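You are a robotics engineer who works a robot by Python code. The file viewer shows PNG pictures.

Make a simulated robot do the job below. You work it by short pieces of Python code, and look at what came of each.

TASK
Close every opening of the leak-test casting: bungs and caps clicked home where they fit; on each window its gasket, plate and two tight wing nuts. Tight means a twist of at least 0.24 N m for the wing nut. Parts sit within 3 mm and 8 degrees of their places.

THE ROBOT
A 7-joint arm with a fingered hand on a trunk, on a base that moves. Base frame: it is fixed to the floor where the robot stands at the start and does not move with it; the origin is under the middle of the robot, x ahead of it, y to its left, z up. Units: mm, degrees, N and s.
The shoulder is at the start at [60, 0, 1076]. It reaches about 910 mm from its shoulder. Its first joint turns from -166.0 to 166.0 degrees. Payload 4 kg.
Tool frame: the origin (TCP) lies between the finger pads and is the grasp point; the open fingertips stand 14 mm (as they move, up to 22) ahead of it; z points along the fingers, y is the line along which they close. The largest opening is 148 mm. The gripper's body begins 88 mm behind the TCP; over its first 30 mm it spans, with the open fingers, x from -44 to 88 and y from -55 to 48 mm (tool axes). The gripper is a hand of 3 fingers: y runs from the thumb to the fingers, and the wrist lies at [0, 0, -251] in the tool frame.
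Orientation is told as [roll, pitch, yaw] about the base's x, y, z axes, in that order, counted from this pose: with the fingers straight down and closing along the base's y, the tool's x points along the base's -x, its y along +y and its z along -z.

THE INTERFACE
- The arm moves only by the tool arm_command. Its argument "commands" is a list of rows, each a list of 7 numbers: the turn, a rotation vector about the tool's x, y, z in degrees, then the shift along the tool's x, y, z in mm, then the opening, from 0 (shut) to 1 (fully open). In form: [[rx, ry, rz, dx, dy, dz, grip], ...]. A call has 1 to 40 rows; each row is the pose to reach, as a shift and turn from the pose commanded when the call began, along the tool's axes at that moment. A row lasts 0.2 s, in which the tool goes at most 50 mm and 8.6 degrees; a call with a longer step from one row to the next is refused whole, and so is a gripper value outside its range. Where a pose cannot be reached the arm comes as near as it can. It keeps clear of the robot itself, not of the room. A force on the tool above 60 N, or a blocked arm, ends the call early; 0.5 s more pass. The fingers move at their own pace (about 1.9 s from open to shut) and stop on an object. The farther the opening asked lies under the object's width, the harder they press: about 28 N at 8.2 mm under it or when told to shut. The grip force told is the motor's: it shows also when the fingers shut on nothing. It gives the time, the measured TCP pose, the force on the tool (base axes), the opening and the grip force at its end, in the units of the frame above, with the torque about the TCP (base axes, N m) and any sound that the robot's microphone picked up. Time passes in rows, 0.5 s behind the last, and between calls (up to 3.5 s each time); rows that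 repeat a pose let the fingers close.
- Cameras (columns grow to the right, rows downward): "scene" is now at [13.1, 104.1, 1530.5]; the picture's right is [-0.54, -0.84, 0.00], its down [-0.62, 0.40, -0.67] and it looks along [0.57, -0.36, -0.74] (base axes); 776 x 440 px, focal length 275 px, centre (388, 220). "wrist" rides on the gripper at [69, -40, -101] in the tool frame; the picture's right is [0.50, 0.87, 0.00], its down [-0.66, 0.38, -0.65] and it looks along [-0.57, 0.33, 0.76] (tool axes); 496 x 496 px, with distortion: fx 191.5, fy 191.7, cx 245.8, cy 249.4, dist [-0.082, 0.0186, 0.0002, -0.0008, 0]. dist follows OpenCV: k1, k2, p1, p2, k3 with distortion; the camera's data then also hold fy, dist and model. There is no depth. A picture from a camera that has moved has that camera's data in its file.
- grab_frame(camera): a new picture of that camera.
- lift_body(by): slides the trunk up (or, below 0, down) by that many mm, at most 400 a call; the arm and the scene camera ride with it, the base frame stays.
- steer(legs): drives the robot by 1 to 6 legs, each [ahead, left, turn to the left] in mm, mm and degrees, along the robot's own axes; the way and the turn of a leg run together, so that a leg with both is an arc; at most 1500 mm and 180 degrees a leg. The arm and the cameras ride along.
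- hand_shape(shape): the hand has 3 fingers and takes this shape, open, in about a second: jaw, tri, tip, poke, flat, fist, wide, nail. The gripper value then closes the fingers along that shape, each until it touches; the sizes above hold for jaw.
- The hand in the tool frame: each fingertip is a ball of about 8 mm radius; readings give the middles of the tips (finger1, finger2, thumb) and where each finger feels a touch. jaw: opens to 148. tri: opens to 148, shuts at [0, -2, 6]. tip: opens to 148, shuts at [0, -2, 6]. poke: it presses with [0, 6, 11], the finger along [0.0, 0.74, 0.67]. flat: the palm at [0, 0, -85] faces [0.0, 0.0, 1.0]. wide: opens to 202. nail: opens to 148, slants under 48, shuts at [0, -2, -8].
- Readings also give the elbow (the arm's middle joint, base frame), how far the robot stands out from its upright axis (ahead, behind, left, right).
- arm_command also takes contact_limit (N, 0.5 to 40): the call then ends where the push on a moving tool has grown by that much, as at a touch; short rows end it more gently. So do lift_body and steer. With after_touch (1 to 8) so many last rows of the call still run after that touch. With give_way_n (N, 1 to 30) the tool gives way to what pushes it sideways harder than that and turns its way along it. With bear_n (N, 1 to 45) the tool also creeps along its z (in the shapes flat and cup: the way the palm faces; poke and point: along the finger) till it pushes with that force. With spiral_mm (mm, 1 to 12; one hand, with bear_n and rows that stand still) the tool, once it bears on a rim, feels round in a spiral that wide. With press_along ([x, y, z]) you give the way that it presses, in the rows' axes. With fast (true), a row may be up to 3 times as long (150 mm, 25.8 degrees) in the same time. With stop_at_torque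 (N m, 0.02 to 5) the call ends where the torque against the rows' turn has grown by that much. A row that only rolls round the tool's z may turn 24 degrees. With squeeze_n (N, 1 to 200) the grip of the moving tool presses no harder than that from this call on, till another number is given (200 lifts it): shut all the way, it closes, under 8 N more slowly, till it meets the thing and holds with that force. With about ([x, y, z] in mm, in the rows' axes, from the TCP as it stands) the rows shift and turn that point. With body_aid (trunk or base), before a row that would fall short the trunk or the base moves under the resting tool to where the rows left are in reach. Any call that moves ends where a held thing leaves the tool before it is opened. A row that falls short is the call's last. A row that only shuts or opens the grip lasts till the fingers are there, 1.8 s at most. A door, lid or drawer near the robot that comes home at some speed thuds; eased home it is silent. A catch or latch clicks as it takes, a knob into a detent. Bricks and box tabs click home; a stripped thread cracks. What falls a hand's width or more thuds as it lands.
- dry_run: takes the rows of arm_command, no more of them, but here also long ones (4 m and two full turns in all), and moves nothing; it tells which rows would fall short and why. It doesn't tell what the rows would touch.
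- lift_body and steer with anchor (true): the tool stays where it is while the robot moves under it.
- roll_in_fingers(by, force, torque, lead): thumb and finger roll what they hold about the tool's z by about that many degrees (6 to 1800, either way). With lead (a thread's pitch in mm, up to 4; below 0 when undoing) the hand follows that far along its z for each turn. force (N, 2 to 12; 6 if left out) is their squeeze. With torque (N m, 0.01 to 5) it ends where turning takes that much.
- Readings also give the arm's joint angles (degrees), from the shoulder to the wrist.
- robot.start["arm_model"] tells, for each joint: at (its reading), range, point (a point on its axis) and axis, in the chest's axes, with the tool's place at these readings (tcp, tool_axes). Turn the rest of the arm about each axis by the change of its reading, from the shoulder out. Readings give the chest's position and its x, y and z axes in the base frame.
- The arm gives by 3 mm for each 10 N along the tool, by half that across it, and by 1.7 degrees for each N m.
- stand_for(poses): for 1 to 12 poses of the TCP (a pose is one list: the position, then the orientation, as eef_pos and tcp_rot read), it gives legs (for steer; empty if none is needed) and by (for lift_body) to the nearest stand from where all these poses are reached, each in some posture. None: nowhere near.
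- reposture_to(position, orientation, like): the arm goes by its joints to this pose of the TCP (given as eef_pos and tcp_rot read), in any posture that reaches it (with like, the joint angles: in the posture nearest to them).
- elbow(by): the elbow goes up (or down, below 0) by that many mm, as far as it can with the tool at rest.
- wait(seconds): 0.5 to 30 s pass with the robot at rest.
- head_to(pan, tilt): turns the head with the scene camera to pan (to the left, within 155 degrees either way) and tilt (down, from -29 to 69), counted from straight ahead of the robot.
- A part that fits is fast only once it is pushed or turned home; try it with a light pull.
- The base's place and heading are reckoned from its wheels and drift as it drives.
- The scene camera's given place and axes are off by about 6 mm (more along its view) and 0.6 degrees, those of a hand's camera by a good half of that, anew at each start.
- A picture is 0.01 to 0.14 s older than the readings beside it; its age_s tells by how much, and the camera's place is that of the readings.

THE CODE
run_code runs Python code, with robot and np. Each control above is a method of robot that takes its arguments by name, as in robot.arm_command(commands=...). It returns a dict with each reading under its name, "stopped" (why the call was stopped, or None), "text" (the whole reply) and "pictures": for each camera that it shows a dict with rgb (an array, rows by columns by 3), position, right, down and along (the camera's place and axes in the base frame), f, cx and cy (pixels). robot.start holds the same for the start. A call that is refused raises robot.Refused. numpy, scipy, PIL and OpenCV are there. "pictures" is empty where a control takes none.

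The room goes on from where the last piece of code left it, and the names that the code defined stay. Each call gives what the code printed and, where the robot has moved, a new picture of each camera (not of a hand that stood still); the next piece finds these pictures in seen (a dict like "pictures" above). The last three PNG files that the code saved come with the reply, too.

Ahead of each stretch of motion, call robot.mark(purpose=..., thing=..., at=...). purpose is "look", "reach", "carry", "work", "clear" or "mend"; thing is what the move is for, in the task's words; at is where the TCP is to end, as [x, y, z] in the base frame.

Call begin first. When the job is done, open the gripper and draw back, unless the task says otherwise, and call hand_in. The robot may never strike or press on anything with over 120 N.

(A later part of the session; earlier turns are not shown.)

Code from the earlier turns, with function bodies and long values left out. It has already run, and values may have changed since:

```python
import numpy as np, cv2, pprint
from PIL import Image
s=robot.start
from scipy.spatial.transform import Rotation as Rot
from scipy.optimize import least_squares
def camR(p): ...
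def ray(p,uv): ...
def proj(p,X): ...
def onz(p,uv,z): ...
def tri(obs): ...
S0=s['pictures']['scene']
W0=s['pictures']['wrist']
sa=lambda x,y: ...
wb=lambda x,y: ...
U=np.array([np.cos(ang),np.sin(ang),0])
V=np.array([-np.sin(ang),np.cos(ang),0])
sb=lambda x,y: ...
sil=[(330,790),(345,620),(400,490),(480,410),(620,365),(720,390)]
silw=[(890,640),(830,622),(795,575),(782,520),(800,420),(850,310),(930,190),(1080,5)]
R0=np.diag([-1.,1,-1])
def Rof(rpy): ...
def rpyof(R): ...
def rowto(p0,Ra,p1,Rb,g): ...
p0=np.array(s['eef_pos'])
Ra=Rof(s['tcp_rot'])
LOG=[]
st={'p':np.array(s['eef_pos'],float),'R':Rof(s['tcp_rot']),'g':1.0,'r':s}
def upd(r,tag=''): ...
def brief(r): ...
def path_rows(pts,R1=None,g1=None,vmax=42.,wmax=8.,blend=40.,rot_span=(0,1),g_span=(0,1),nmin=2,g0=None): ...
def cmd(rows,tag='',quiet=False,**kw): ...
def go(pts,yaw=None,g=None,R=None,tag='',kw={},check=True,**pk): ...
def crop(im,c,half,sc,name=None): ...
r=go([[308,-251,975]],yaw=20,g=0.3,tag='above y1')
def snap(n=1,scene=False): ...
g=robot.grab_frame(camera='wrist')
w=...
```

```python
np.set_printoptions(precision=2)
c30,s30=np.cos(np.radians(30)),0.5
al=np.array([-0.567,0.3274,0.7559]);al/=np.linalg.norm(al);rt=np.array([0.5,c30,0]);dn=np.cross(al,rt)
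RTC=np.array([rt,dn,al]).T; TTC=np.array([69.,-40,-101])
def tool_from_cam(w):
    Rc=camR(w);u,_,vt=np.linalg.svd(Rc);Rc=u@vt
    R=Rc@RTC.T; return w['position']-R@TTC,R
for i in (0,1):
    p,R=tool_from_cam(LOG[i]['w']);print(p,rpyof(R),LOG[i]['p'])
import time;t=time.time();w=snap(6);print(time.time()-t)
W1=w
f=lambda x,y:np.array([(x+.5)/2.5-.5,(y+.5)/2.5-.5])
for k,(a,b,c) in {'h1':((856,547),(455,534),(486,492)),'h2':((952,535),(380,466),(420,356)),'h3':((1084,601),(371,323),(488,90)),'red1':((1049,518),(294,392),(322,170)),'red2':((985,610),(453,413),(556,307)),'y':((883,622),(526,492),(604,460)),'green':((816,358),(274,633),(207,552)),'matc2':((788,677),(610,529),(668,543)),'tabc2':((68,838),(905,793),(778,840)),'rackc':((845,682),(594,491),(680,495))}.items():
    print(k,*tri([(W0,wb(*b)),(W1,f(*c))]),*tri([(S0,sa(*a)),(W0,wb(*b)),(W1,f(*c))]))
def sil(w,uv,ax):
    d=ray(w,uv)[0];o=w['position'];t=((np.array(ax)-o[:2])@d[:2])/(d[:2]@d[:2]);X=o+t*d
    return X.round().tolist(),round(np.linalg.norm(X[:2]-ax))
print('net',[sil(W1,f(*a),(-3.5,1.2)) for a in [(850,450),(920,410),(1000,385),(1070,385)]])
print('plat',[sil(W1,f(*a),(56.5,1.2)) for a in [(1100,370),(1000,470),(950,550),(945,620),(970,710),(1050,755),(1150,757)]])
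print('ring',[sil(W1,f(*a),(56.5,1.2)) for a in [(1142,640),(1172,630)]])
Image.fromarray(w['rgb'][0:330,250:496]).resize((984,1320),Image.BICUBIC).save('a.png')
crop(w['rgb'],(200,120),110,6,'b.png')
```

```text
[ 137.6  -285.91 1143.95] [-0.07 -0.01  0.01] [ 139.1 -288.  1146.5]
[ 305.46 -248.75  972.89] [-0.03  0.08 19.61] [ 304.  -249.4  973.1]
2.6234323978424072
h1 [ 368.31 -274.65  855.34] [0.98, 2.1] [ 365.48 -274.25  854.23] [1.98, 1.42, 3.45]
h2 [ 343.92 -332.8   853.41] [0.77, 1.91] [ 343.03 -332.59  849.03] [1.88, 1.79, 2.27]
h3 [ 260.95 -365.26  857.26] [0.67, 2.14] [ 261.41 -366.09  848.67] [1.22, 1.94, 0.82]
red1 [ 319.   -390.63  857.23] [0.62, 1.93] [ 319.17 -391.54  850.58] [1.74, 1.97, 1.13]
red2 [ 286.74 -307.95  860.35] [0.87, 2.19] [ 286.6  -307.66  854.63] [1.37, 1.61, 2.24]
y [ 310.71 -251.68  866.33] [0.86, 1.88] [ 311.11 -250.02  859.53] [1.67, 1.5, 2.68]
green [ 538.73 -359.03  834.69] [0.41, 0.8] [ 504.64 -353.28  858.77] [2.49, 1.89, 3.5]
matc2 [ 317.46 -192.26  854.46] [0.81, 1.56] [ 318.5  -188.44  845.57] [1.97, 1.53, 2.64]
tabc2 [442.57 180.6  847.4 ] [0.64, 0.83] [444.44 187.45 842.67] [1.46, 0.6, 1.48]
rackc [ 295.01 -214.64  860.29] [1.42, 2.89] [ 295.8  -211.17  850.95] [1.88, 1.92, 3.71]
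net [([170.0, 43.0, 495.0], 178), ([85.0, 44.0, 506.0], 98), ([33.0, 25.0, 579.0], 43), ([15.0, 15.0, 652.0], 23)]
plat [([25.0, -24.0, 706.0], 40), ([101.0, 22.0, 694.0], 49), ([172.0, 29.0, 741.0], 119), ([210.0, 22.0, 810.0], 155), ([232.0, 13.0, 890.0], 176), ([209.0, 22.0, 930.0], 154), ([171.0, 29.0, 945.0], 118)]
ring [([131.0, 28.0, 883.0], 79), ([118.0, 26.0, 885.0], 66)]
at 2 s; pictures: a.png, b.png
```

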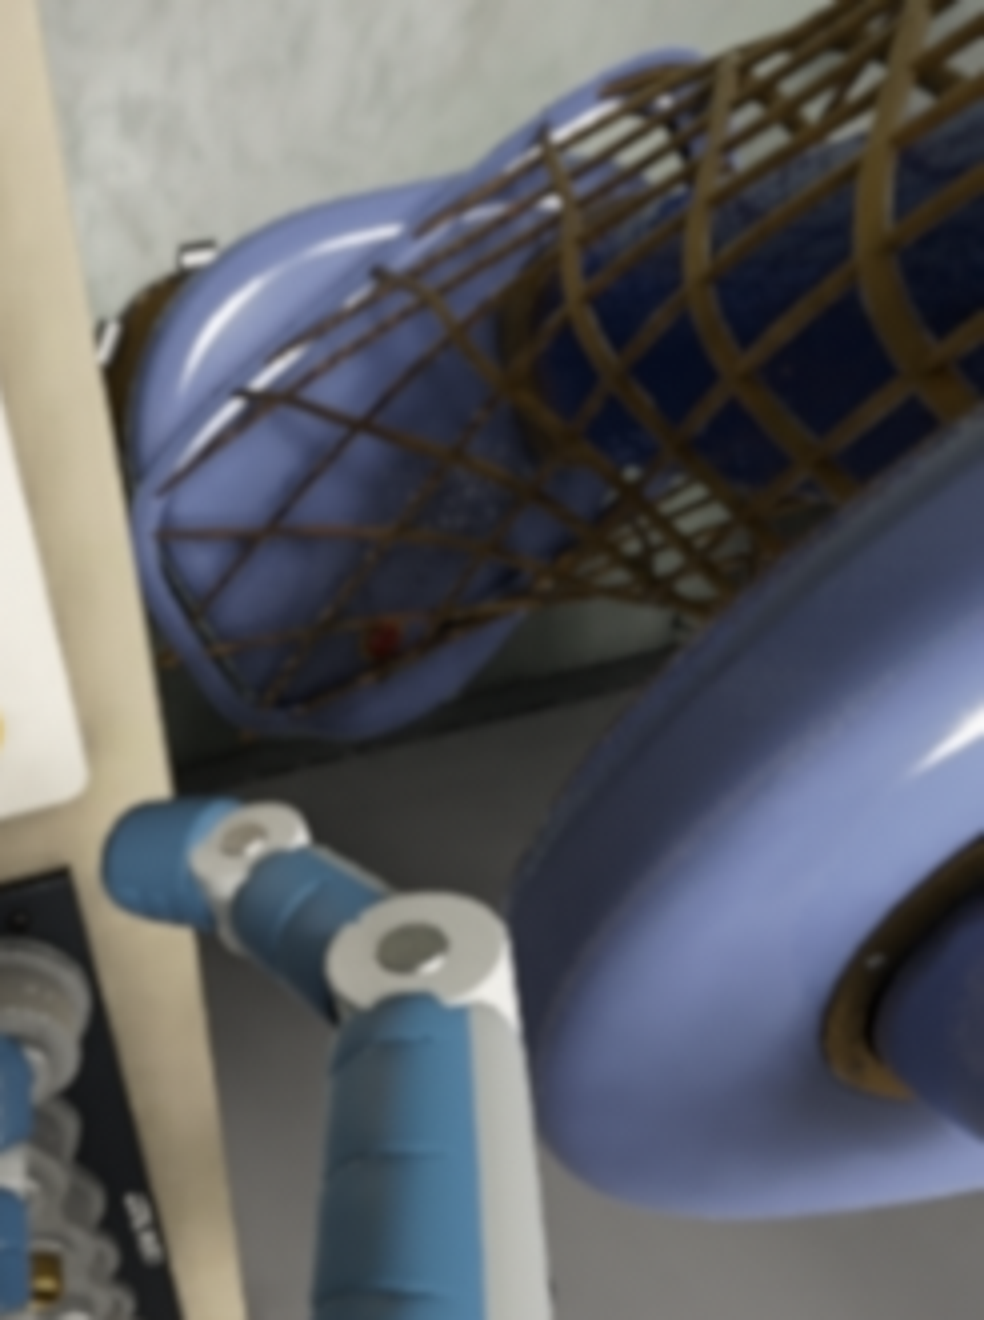

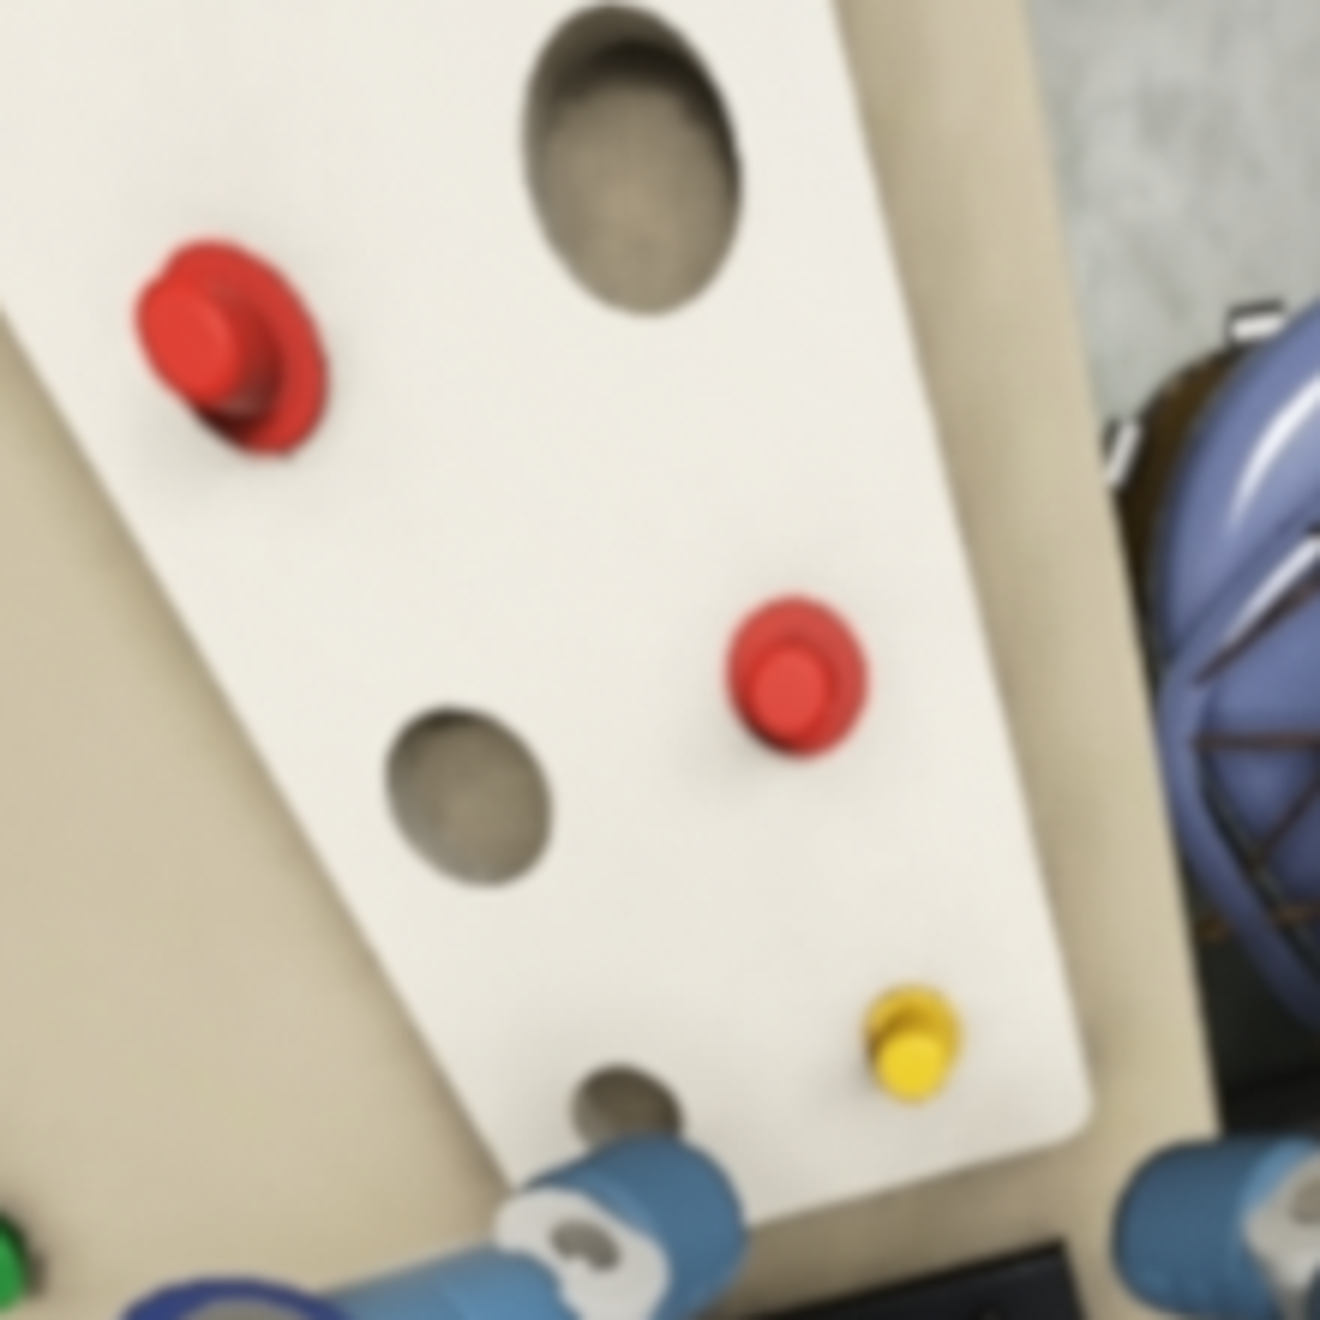

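```python
def toolcam(dx=np.zeros(6)):
    Rc=RTC@Rot.from_rotvec(dx[3:],degrees=True).as_matrix()
    d={k:W1[k] for k in('f','fy','cx','cy','dist')}
    d.update(position=TTC+dx[:3],right=Rc[:,0],down=Rc[:,1],along=Rc[:,2]);return d
def ballpts(cam,c,r,n=60):
    v=np.array(c,float)-cam['position'];D=np.linalg.norm(v);v/=D
    a=np.cross(v,[0,0,1.]);a/=np.linalg.norm(a);b=np.cross(v,a)
    t=np.linspace(0,2*np.pi,n);rr=r*np.sqrt(1-(r/D)**2)
    return proj(cam,np.array(c)-v*r*r/D+rr*(np.outer(np.cos(t),a)+np.outer(np.sin(t),b)))
def show(im,c,half,sc,curves=[],pts=[],name=None,gamma=1):
    x,y=int(round(c[0])),int(round(c[1]));hx,hy=(half,half) if np.isscalar(half) else half
    I=np.array(crop(im,c,half,sc)).copy()
    if gamma!=1: I=(255*(I/255.)**gamma).astype(np.uint8)
    T=lambda q:((np.array(q,float).reshape(-1,2)-[x-hx,y-hy]+.5)*sc-.5)
    for cu in curves:
        cv2.polylines(I,[np.round(T(cu)*16).astype(np.int32)],False,(255,0,255),1,cv2.LINE_AA,4)
    for q in pts:
        for qq in T(q): cv2.drawMarker(I,tuple(np.round(qq).astype(int).tolist()),(0,255,255),cv2.MARKER_CROSS,9,1)
    if name: Image.fromarray(I).save(name)
    return I
tc=toolcam()
show(W1['rgb'],(246,240),(75,55),9,[ballpts(tc,c,8) for c in LOG[1]['r']['fingertips']],name='a.png')
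show(W0['rgb'],(246,240),(160,90),4,[ballpts(tc,c,8) for c in LOG[0]['r']['fingertips']],name='b.png')
```

```text
at 2 s; pictures: a.png, b.png
```

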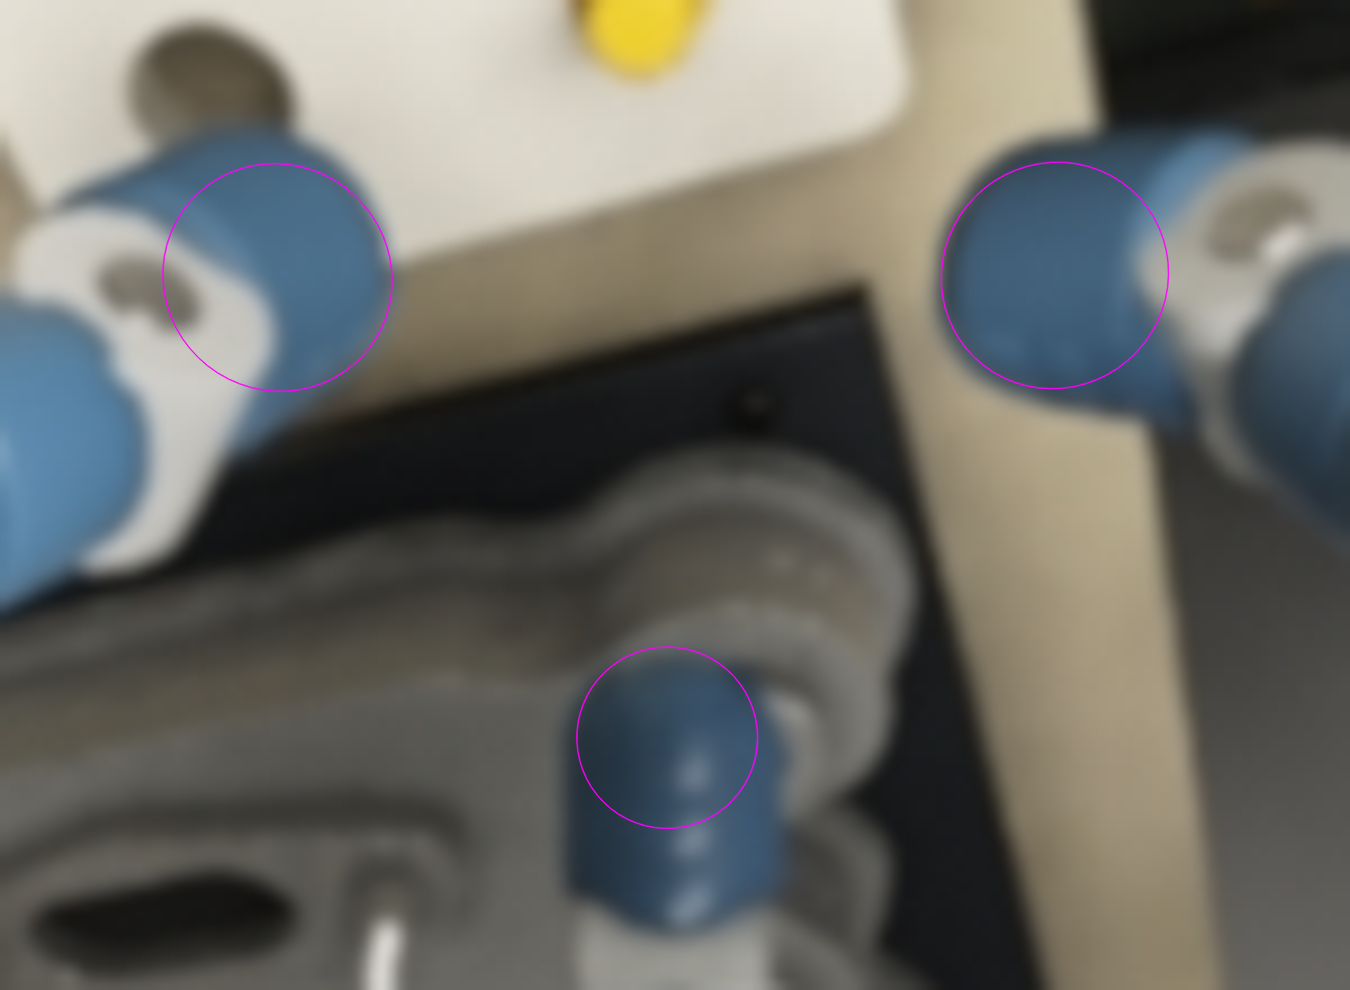

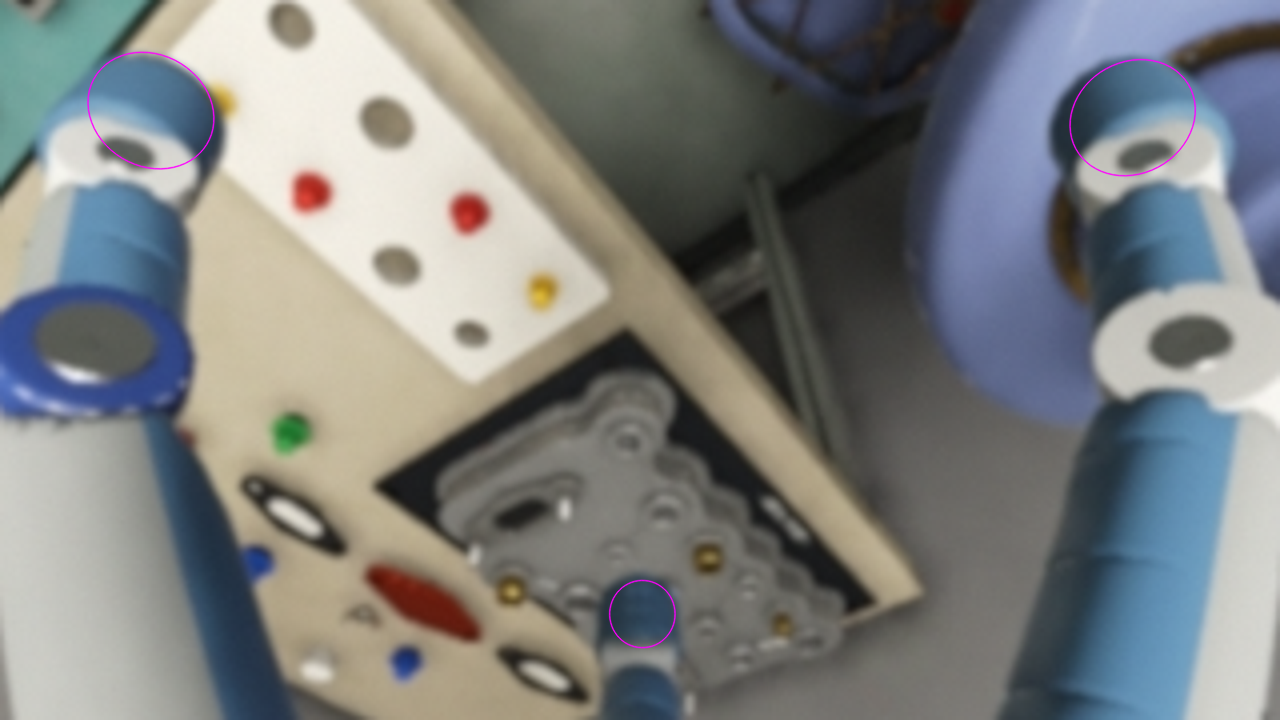

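```python
def sync(n=1):
    w=snap(n);p,R=tool_from_cam(w);st['p'],st['R']=p,R;LOG[-1]['pc'],LOG[-1]['Rc']=p,R
    return w
def cmd(rows,tag='',quiet=False,n=3,**kw):
    r=robot.arm_command(commands=rows,**kw);st['g']=rows[-1][6];upd(r,tag);sync(n)
    if not quiet: brief(r);print('    cam-tcp',st['p'],rpyof(st['R']))
    return r
for i in (0,1): LOG[i]['pc'],LOG[i]['Rc']=tool_from_cam(LOG[i]['w'])
st['p'],st['R']=LOG[1]['pc'],LOG[1]['Rc']
r=go([[310.5,-251.5,905]],yaw=20,g=0.22,tag='pre y1')
W2=LOG[-1]['w']
crop(W2['rgb'],(246,170),(170,130),4,'a.png')
```

```text
#2 t=3.4 eef_pos=[310.1, -251.9, 906.5] tcp_rot=[0.1, -0.1, 20.3] wrist_force=[0.6, 0.4, 0.6] torque=[0.0, -0.02, 0.01] opening=32.8 gripper_force=0.1 | stopped: None
    fingertips: [[17.7, 10.2, 5.9], [-17.9, 10.7, 5.1], [-0.3, -22.2, 4.8]]
    joint angles: [-83.7, -27.6, -120.0, 126.4, -34.8, 44.5, -123.3]
    joints allow a turn about the tool's z of: [310.0, -70.0]
    cam-tcp [ 309.38 -249.54  906.3 ] [-0.06  0.04 20.22]
at 3 s; pictures: scene, wrist, a.png
```

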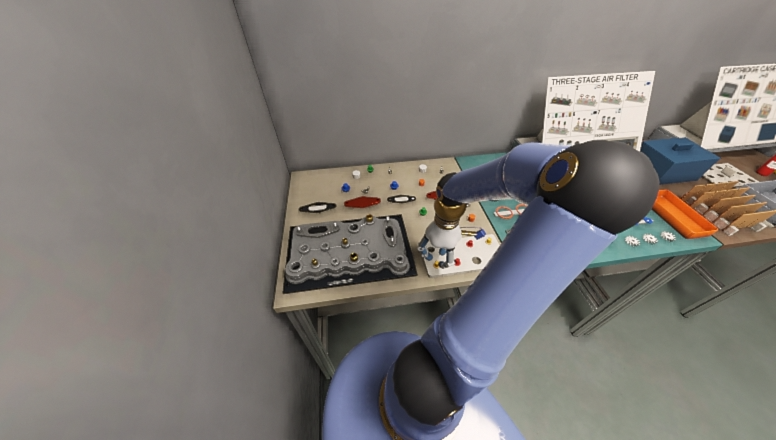

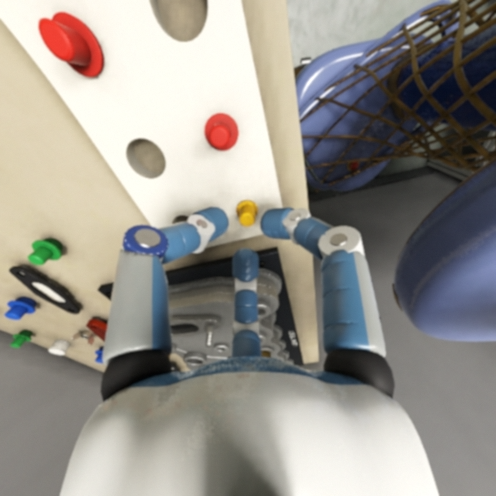

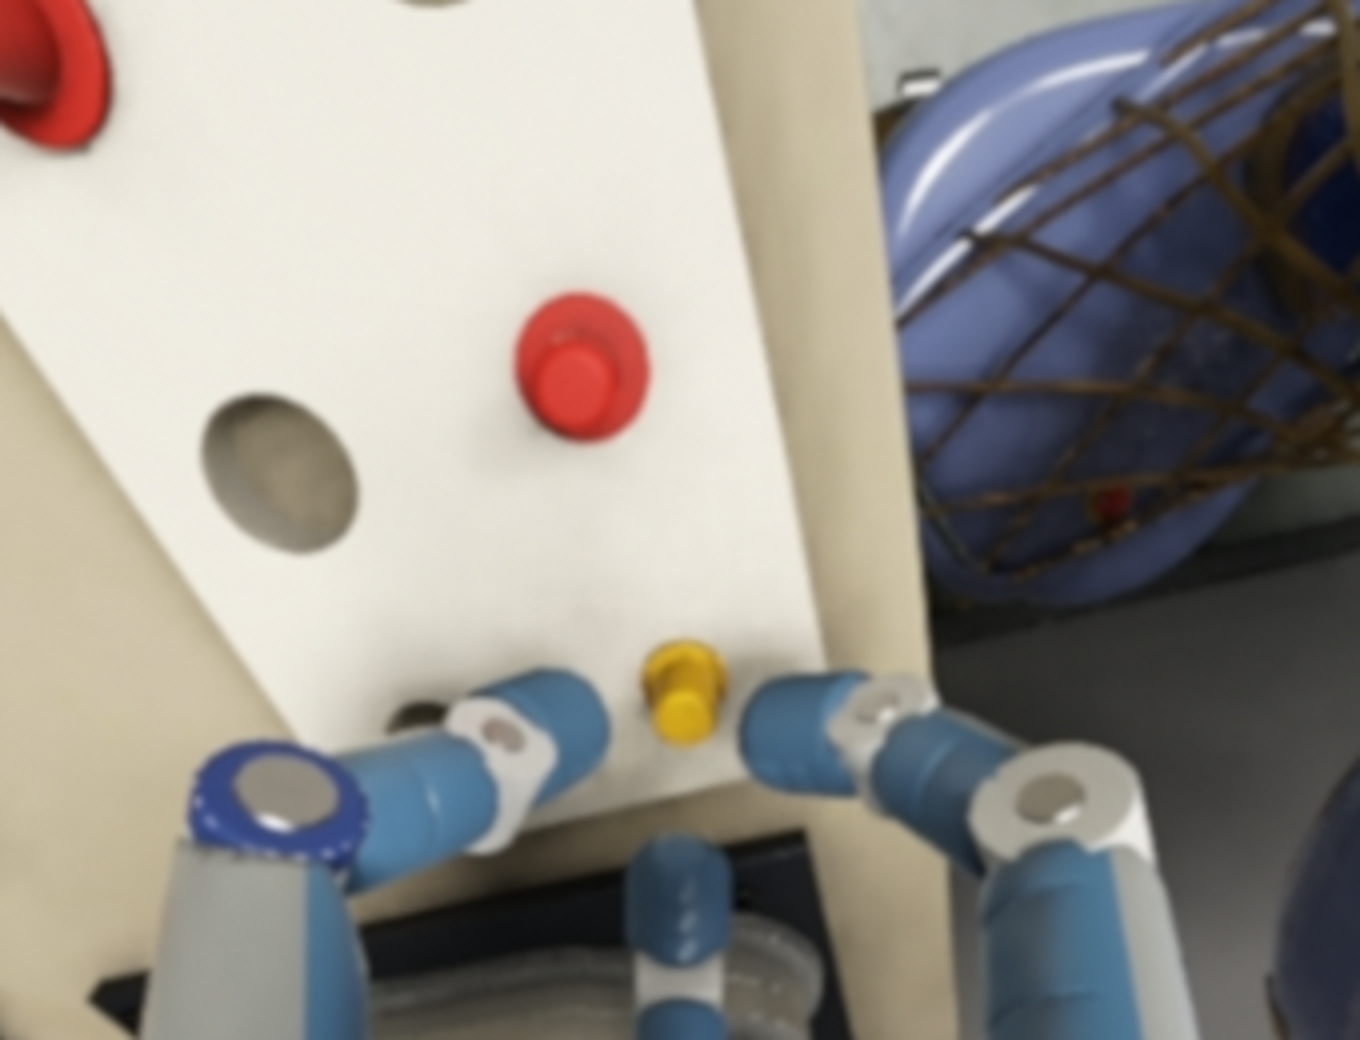

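```python
from scipy.ndimage import map_coordinates, gaussian_filter
def circ(c,r,a=None):
    a=np.linspace(0,2*np.pi,73) if a is None else a
    return np.array(c,float)+r*np.c_[np.cos(a),np.sin(a),0*a]
def edges(w,uv,nrm,rng=2.5,sign=0,wt=None,minc=4):
    im=w['rgb'].astype(float)
    t=np.arange(-rng-1,rng+1.01,0.25);out=[];idx=[]
    Q=uv[:,None,:]+t[None,:,None]*nrm[:,None,:]
    prof=np.stack([map_coordinates(im[...,k],[Q[...,1],Q[...,0]],order=3,mode='nearest') for k in range(3)],-1)
    g=(prof[:,4:]-prof[:,:-4]);tt=t[2:-2]
    G=np.linalg.norm(g,axis=-1)/np.sqrt(3) if wt is None and sign==0 else (g@(np.ones(3)/3 if wt is None else np.array(wt,float)))*(sign if sign else 1)
    for i in range(len(uv)):
        if not(2<uv[i,0]<493 and 2<uv[i,1]<493): continue
        j=np.argmax(G[i])
        if j==0 or j==len(tt)-1 or G[i,j]<minc: continue
        a,b,c=G[i,j-1:j+2];d=0.5*(a-c)/(a-2*b+c+1e-9)
        out.append(uv[i]+(tt[j]+d*.25)*nrm[i]);idx.append(i)
    return np.array(out).reshape(-1,2),np.array(idx,int)
def cedges(w,c,r,arc=(0,360),n=36,**k):
    a=np.radians(np.linspace(arc[0],arc[1],n,endpoint=False))
    uv=proj(w,circ(c,r,a));tn=proj(w,circ(c,r,a+1e-3))-uv;nr=np.c_[tn[:,1],-tn[:,0]];nr/=np.linalg.norm(nr,axis=1)[:,None]
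    nr*=np.sign(np.sum(nr*(uv-proj(w,c)),1))[:,None]
    return edges(w,uv,nr,**k)[0]
def cfit(w,c,r,fixr=False,it=3,rng=3,**k):
    c=np.array(c,float)
    for i in range(it):
        e=cedges(w,c,r,rng=rng if i==0 else 1.5,**k)
        X=onz(w,e,c[2])[:,:2]
        q=least_squares(lambda x:np.linalg.norm(X-x[:2],axis=1)-(r if fixr else x[2]),[c[0],c[1],r],loss='soft_l1',f_scale=0.15)
        c[:2]=q.x[:2];r=r if fixr else q.x[2]
    return c,r,e,np.median(np.abs(q.fun))
g2=lambda x,y:np.array([76+(x+.5)/4-.5,40+(y+.5)/4-.5])
feat={'h2':(12,{0:wb(380,466),1:f(420,356),2:g2(280,473)}),'h3':(14.5,{0:wb(371,323),1:f(488,90)}),'r1':(11.5,{0:wb(453,413),1:f(556,306),2:g2(582,367)})}
for k,(r0,d) in feat.items():
    obs=[]
    for i,uv in d.items():
        w=LOG[i]['w'];c,rr,e,res=cfit(w,onz(w,uv,857),r0);print(k,i,c,round(rr,2),len(e),round(res,2));obs.append((w,proj(w,c)[0]))
    print(tri(obs),tri(obs[-2:]))
cs=[];
c,rr,e,res=cfit(W2,onz(W2,g2(575,384),872),6,rng=2);print('r1 knob',c,rr,res);cs.append(proj(W2,circ(c,rr)))
c,rr,e,res=cfit(W2,onz(W2,g2(683,718),872),5.5,rng=2);print('y1 knob',c,rr,res);cs.append(proj(W2,circ(c,rr)))
c,rr,e,res=cfit(W2,onz(W2,g2(684,679),859),8.5,arc=(120,340));print('y1 fl',c,rr,res);cs.append(proj(W2,circ(c,rr)))
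show(W2['rgb'],(230,170),(45,65),10,cs,name='a.png')
show(W2['rgb'],(72,48),45,12,name='b.png')
```

```text
h2 0 [ 341.92 -334.07  857.  ] 13.4 36 0.18
h2 1 [ 342.54 -330.2   857.  ] 14.27 36 0.06
h2 2 [ 342.17 -329.    857.  ] 14.58 36 0.06
(array([ 347.2 , -331.83,  847.96]), [1.11, 1.12, 2.5]) (array([ 344.12, -330.  ,  853.36]), [0.6, 0.83])
h3 0 [ 262.05 -366.76  857.  ] 13.69 36 0.11
h3 1 [ 261.57 -363.07  857.  ] 14.43 36 0.05
(array([ 262.16, -365.26,  855.36]), [0.88, 2.76]) (array([ 262.16, -365.26,  855.36]), [0.88, 2.76])
r1 0 [ 287.88 -309.78  857.  ] 10.74 36 0.21
r1 1 [ 287.15 -305.67  857.  ] 11.38 36 0.05
r1 2 [ 286.29 -304.28  857.  ] 11.68 36 0.06
(array([ 286.29, -306.68,  859.78]), [1.5, 1.26, 3.7]) (array([ 285.81, -305.14,  862.44]), [0.86, 1.24])
r1 knob [ 286.13 -304.25  872.  ] 5.544391642413832 0.3175997501060497
y1 knob [ 311.9  -245.58  872.  ] 6.39146205438345 0.16531407005093168
y1 fl [ 310.69 -247.44  859.  ] 9.344554394081594 0.08001729909019684
at 3 s; pictures: a.png, b.png
```

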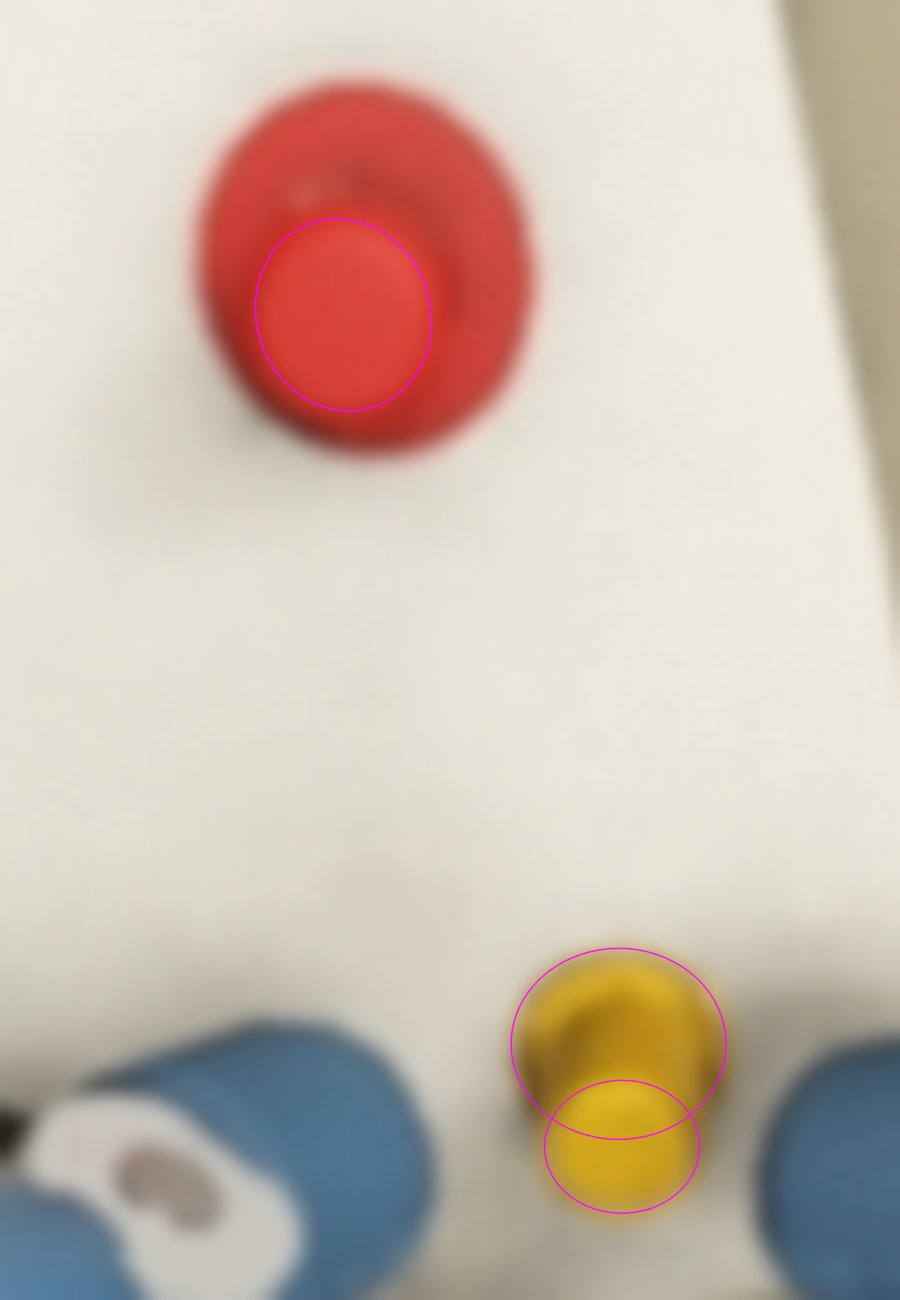

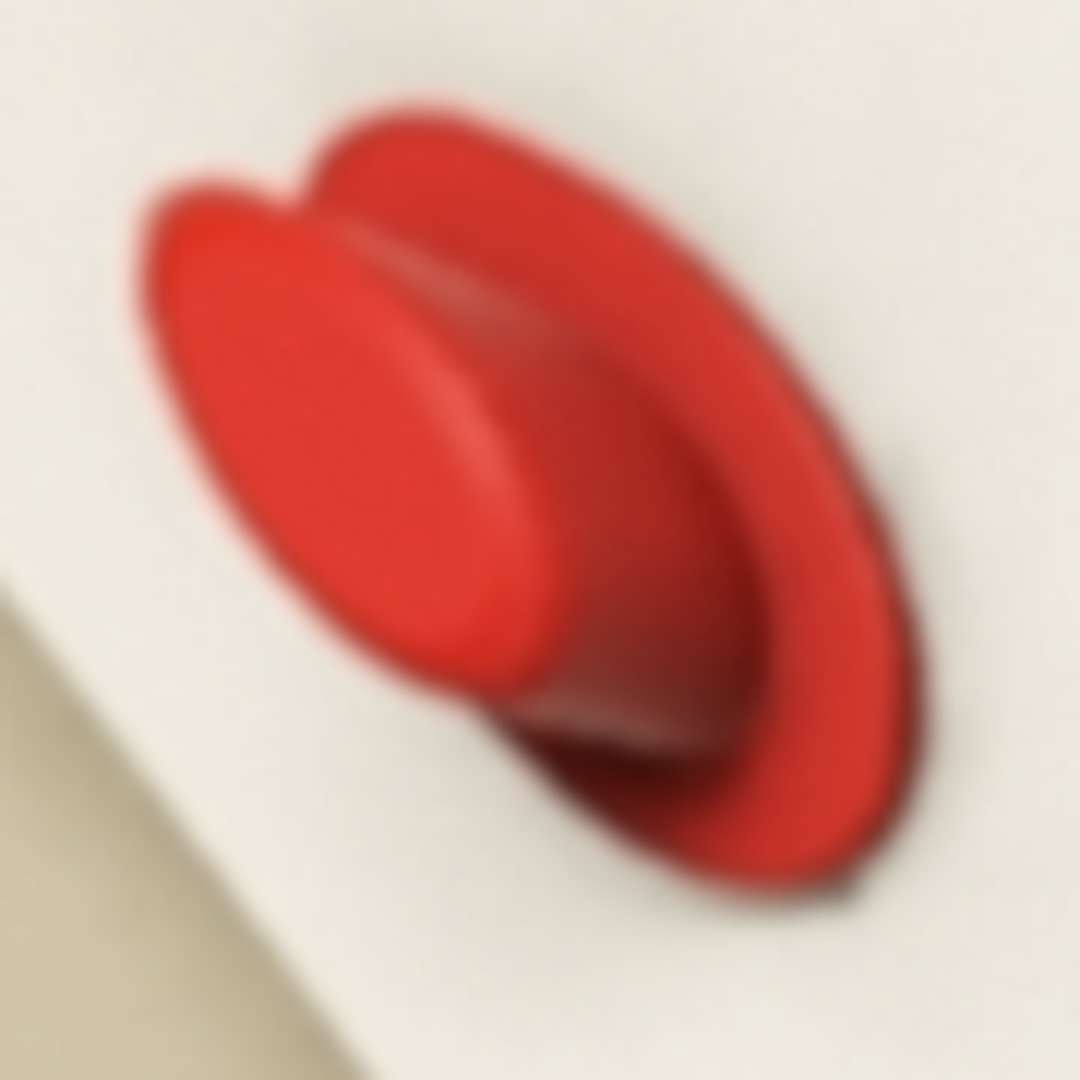

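```python
def rel(dv,g=None,dR=None):
    g=st['g'] if g is None else g
    return [0.,0.,0.]+[float(x) for x in st['R'].T@np.array(dv,float)]+[g]
p=st['p'];tg=np.array([310.2,-248.0,0])-p;tg[2]=0
rows=[rel(tg*min(1,(i+1)/3)+[0,0,-d]) for i,d in enumerate([5,10,15,20,24,27,30,32,34,36,38,40,42])]
rows.append(rel(tg+[0,0,-39]))
r=cmd(rows,'touch rack',contact_limit=2.5,after_touch=1)
crop(LOG[-1]['w']['rgb'],(246,220),(80,70),8,'a.png')
```

```text
#3 t=6.1 eef_pos=[313.2, -251.2, 883.0] tcp_rot=[0.0, -0.1, 20.3] wrist_force=[1.0, 0.0, -0.2] torque=[0.03, -0.01, -0.01] opening=32.9 gripper_force=0.0 | stopped: None
    fingertips: [[21.0, 11.5, 5.1], [-21.2, 12.9, 5.6], [-0.2, -23.5, 5.9]]
    joint angles: [-87.6, -30.9, -123.8, 126.8, -39.8, 41.9, -118.9]
    joints allow a turn about the tool's z of: [300.0, -70.0]
    a touch in row 8; it went on from row 14
    cam-tcp [ 313.7  -249.48  881.04] [-0.06  0.1  20.21]
at 6 s; pictures: scene, wrist, a.png
```

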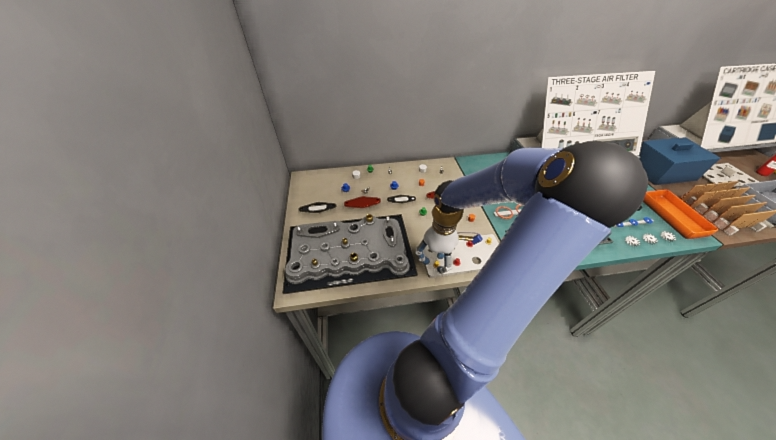

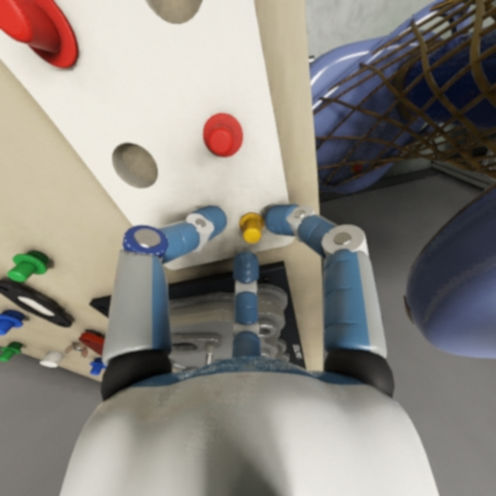

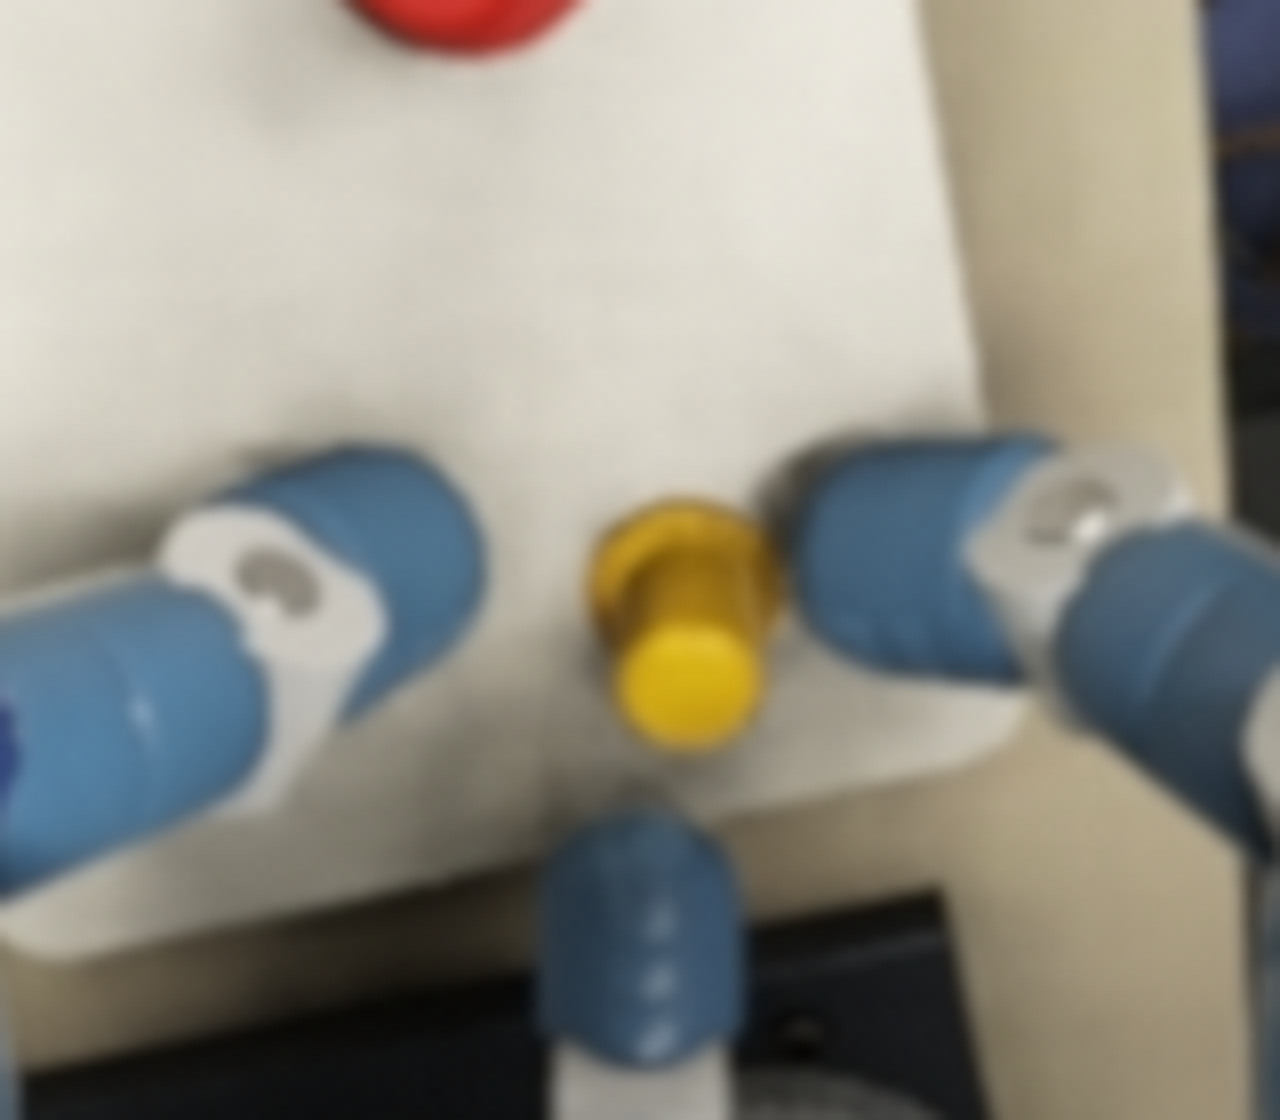

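```python
print(r['text'])
W3=LOG[3]['w']
def lin(w):
    d=dict(w);d['rgb']=255*(w['rgb']/255.)**2.2;return d
def intool(w,dx=np.zeros(6)):
    d=toolcam(dx);d['rgb']=w['rgb'];return d
T3=intool(W3)
g3=lambda x,y:np.array([166+(x+.5)/8-.5,150+(y+.5)/8-.5])
for z in (13,15,17): print('flange',z,onz(T3,g3(686,585),z))
for z in (-2,0,2): print('knob',z,onz(T3,g3(690,686),z))
init={'h2':(14,{0:wb(380,466),1:f(420,356),2:g2(280,473),3:(134.5,165)}),'h3':(14,{0:wb(371,323),1:f(488,90)}),'r1':(11.5,{0:wb(453,413),1:f(556,306),2:g2(582,367),3:(222.5,134.5)})}
for k,(r0,d) in init.items():
    for i,uv in d.items():
        w=LOG[i]['w'];zz=864+(2 if k=='r1' else 0);c,rr,e,res=cfit(lin(w),onz(w,uv,zz),r0);print(k,i,c,round(rr,2),len(e),round(res,2))
for i in range(4): print(LOG[i]['p'],LOG[i]['pc'],LOG[i]['r']['chest position'])
```

```text
t: 6.1
eef_pos: [313.2, -251.2, 883.0]
tcp_rot: [0.0, -0.1, 20.3]
wrist_force: [1.0, 0.0, -0.2]
torque: [0.03, -0.01, -0.01]
opening: 32.9
gripper_force: 0.0
shape: jaw
fingertips: [[21.0, 11.5, 5.1], [-21.2, 12.9, 5.6], [-0.2, -23.5, 5.9]]
joint angles: [-87.6, -30.9, -123.8, 126.8, -39.8, 41.9, -118.9]
elbow: [82.3, -189.0, 1352.8]
joints allow a turn about the tool's z of: [300.0, -70.0]
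a touch in row 8; it went on from row 14
trunk travel left (down, up): [-512.0, 78.0]
robot x, y, heading: [-3.5, 1.2, 0.1]
stands out: [364.0, 285.0, 309.0, 337.0]
chest position: [0.3, 1.1, 1077.2]
chest axes: [[1.0, 0.0, 0.0], [0.0, 1.0, 0.0001], [0.0, -0.0001, 1.0]]
head pan, tilt: [-32.7, 47.8]
flange 13 [ 6.95  0.31 13.  ]
flange 15 [ 5.86  1.02 15.  ]
flange 17 [ 4.77  1.73 17.  ]
knob -2 [ 7.05  0.24 -2.  ]
knob 0 [5.8  1.05 0.  ]
knob 2 [4.55 1.87 2.  ]
h2 0 [ 336.9  -333.96  864.  ] 13.91 36 0.16
h2 1 [ 339.63 -329.59  864.  ] 14.13 36 0.04
h2 2 [ 338.24 -328.2   864.  ] 14.13 36 0.04
h2 3 [ 337.49 -327.12  864.  ] 13.87 36 0.02
h3 0 [ 258.51 -366.07  864.  ] 14.03 36 0.12
h3 1 [ 261.26 -361.36  864.  ] 14.2 36 0.04
r1 0 [ 282.73 -310.13  866.  ] 11.7 36 0.27
r1 1 [ 285.86 -305.78  866.  ] 11.32 36 0.05
r1 2 [ 284.68 -304.65  866.  ] 11.27 36 0.06
r1 3 [ 284.91 -303.92  866.  ] 11.08 36 0.07
[ 139.1 -288.  1146.5] [ 137.6  -285.91 1143.95] [0.2, 1.2, 1076.9]
[ 304.  -249.4  973.1] [ 305.46 -248.75  972.89] [0.3, 1.2, 1076.7]
[ 310.1 -251.9  906.5] [ 309.38 -249.54  906.3 ] [0.3, 1.2, 1077.2]
[ 313.2 -251.2  883. ] [ 313.7  -249.48  881.04] [0.3, 1.1, 1077.2]
at 6 s; pictures: none, as the robot has not moved
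```

```python
rows=[[0,0,0,2.7,0.5,-0.3,0.21],[0,0,0,5.4,1.0,-0.6,0.17],[0,0,0,5.4,1.0,-0.6,0.0]]
r=cmd(rows,'grip y1')
crop(LOG[-1]['w']['rgb'],(246,220),(80,70),8,'a.png')
```

```text
#4 t=7.5 eef_pos=[308.2, -251.7, 882.9] tcp_rot=[0.0, -0.1, 20.3] wrist_force=[0.2, 0.6, -0.5] torque=[0.01, 0.0, 0.03] opening=21.7 gripper_force=28.5 | stopped: None
    fingertips: [[9.0, 6.4, 1.0], [-8.9, 5.2, 1.5], [-0.3, -12.8, 2.9]]
    touch: [[6.4, 2.8, 2.3], [-5.2, 2.2, 2.2], [0.6, -7.9, 2.0]]
    joint angles: [-86.5, -30.5, -123.4, 127.4, -39.6, 41.7, -119.5]
    joints allow a turn about the tool's z of: [310.0, -70.0]
    cam-tcp [ 308.96 -250.38  882.61] [-0.1   0.02 20.12]
at 8 s; pictures: scene, wrist, a.png
```

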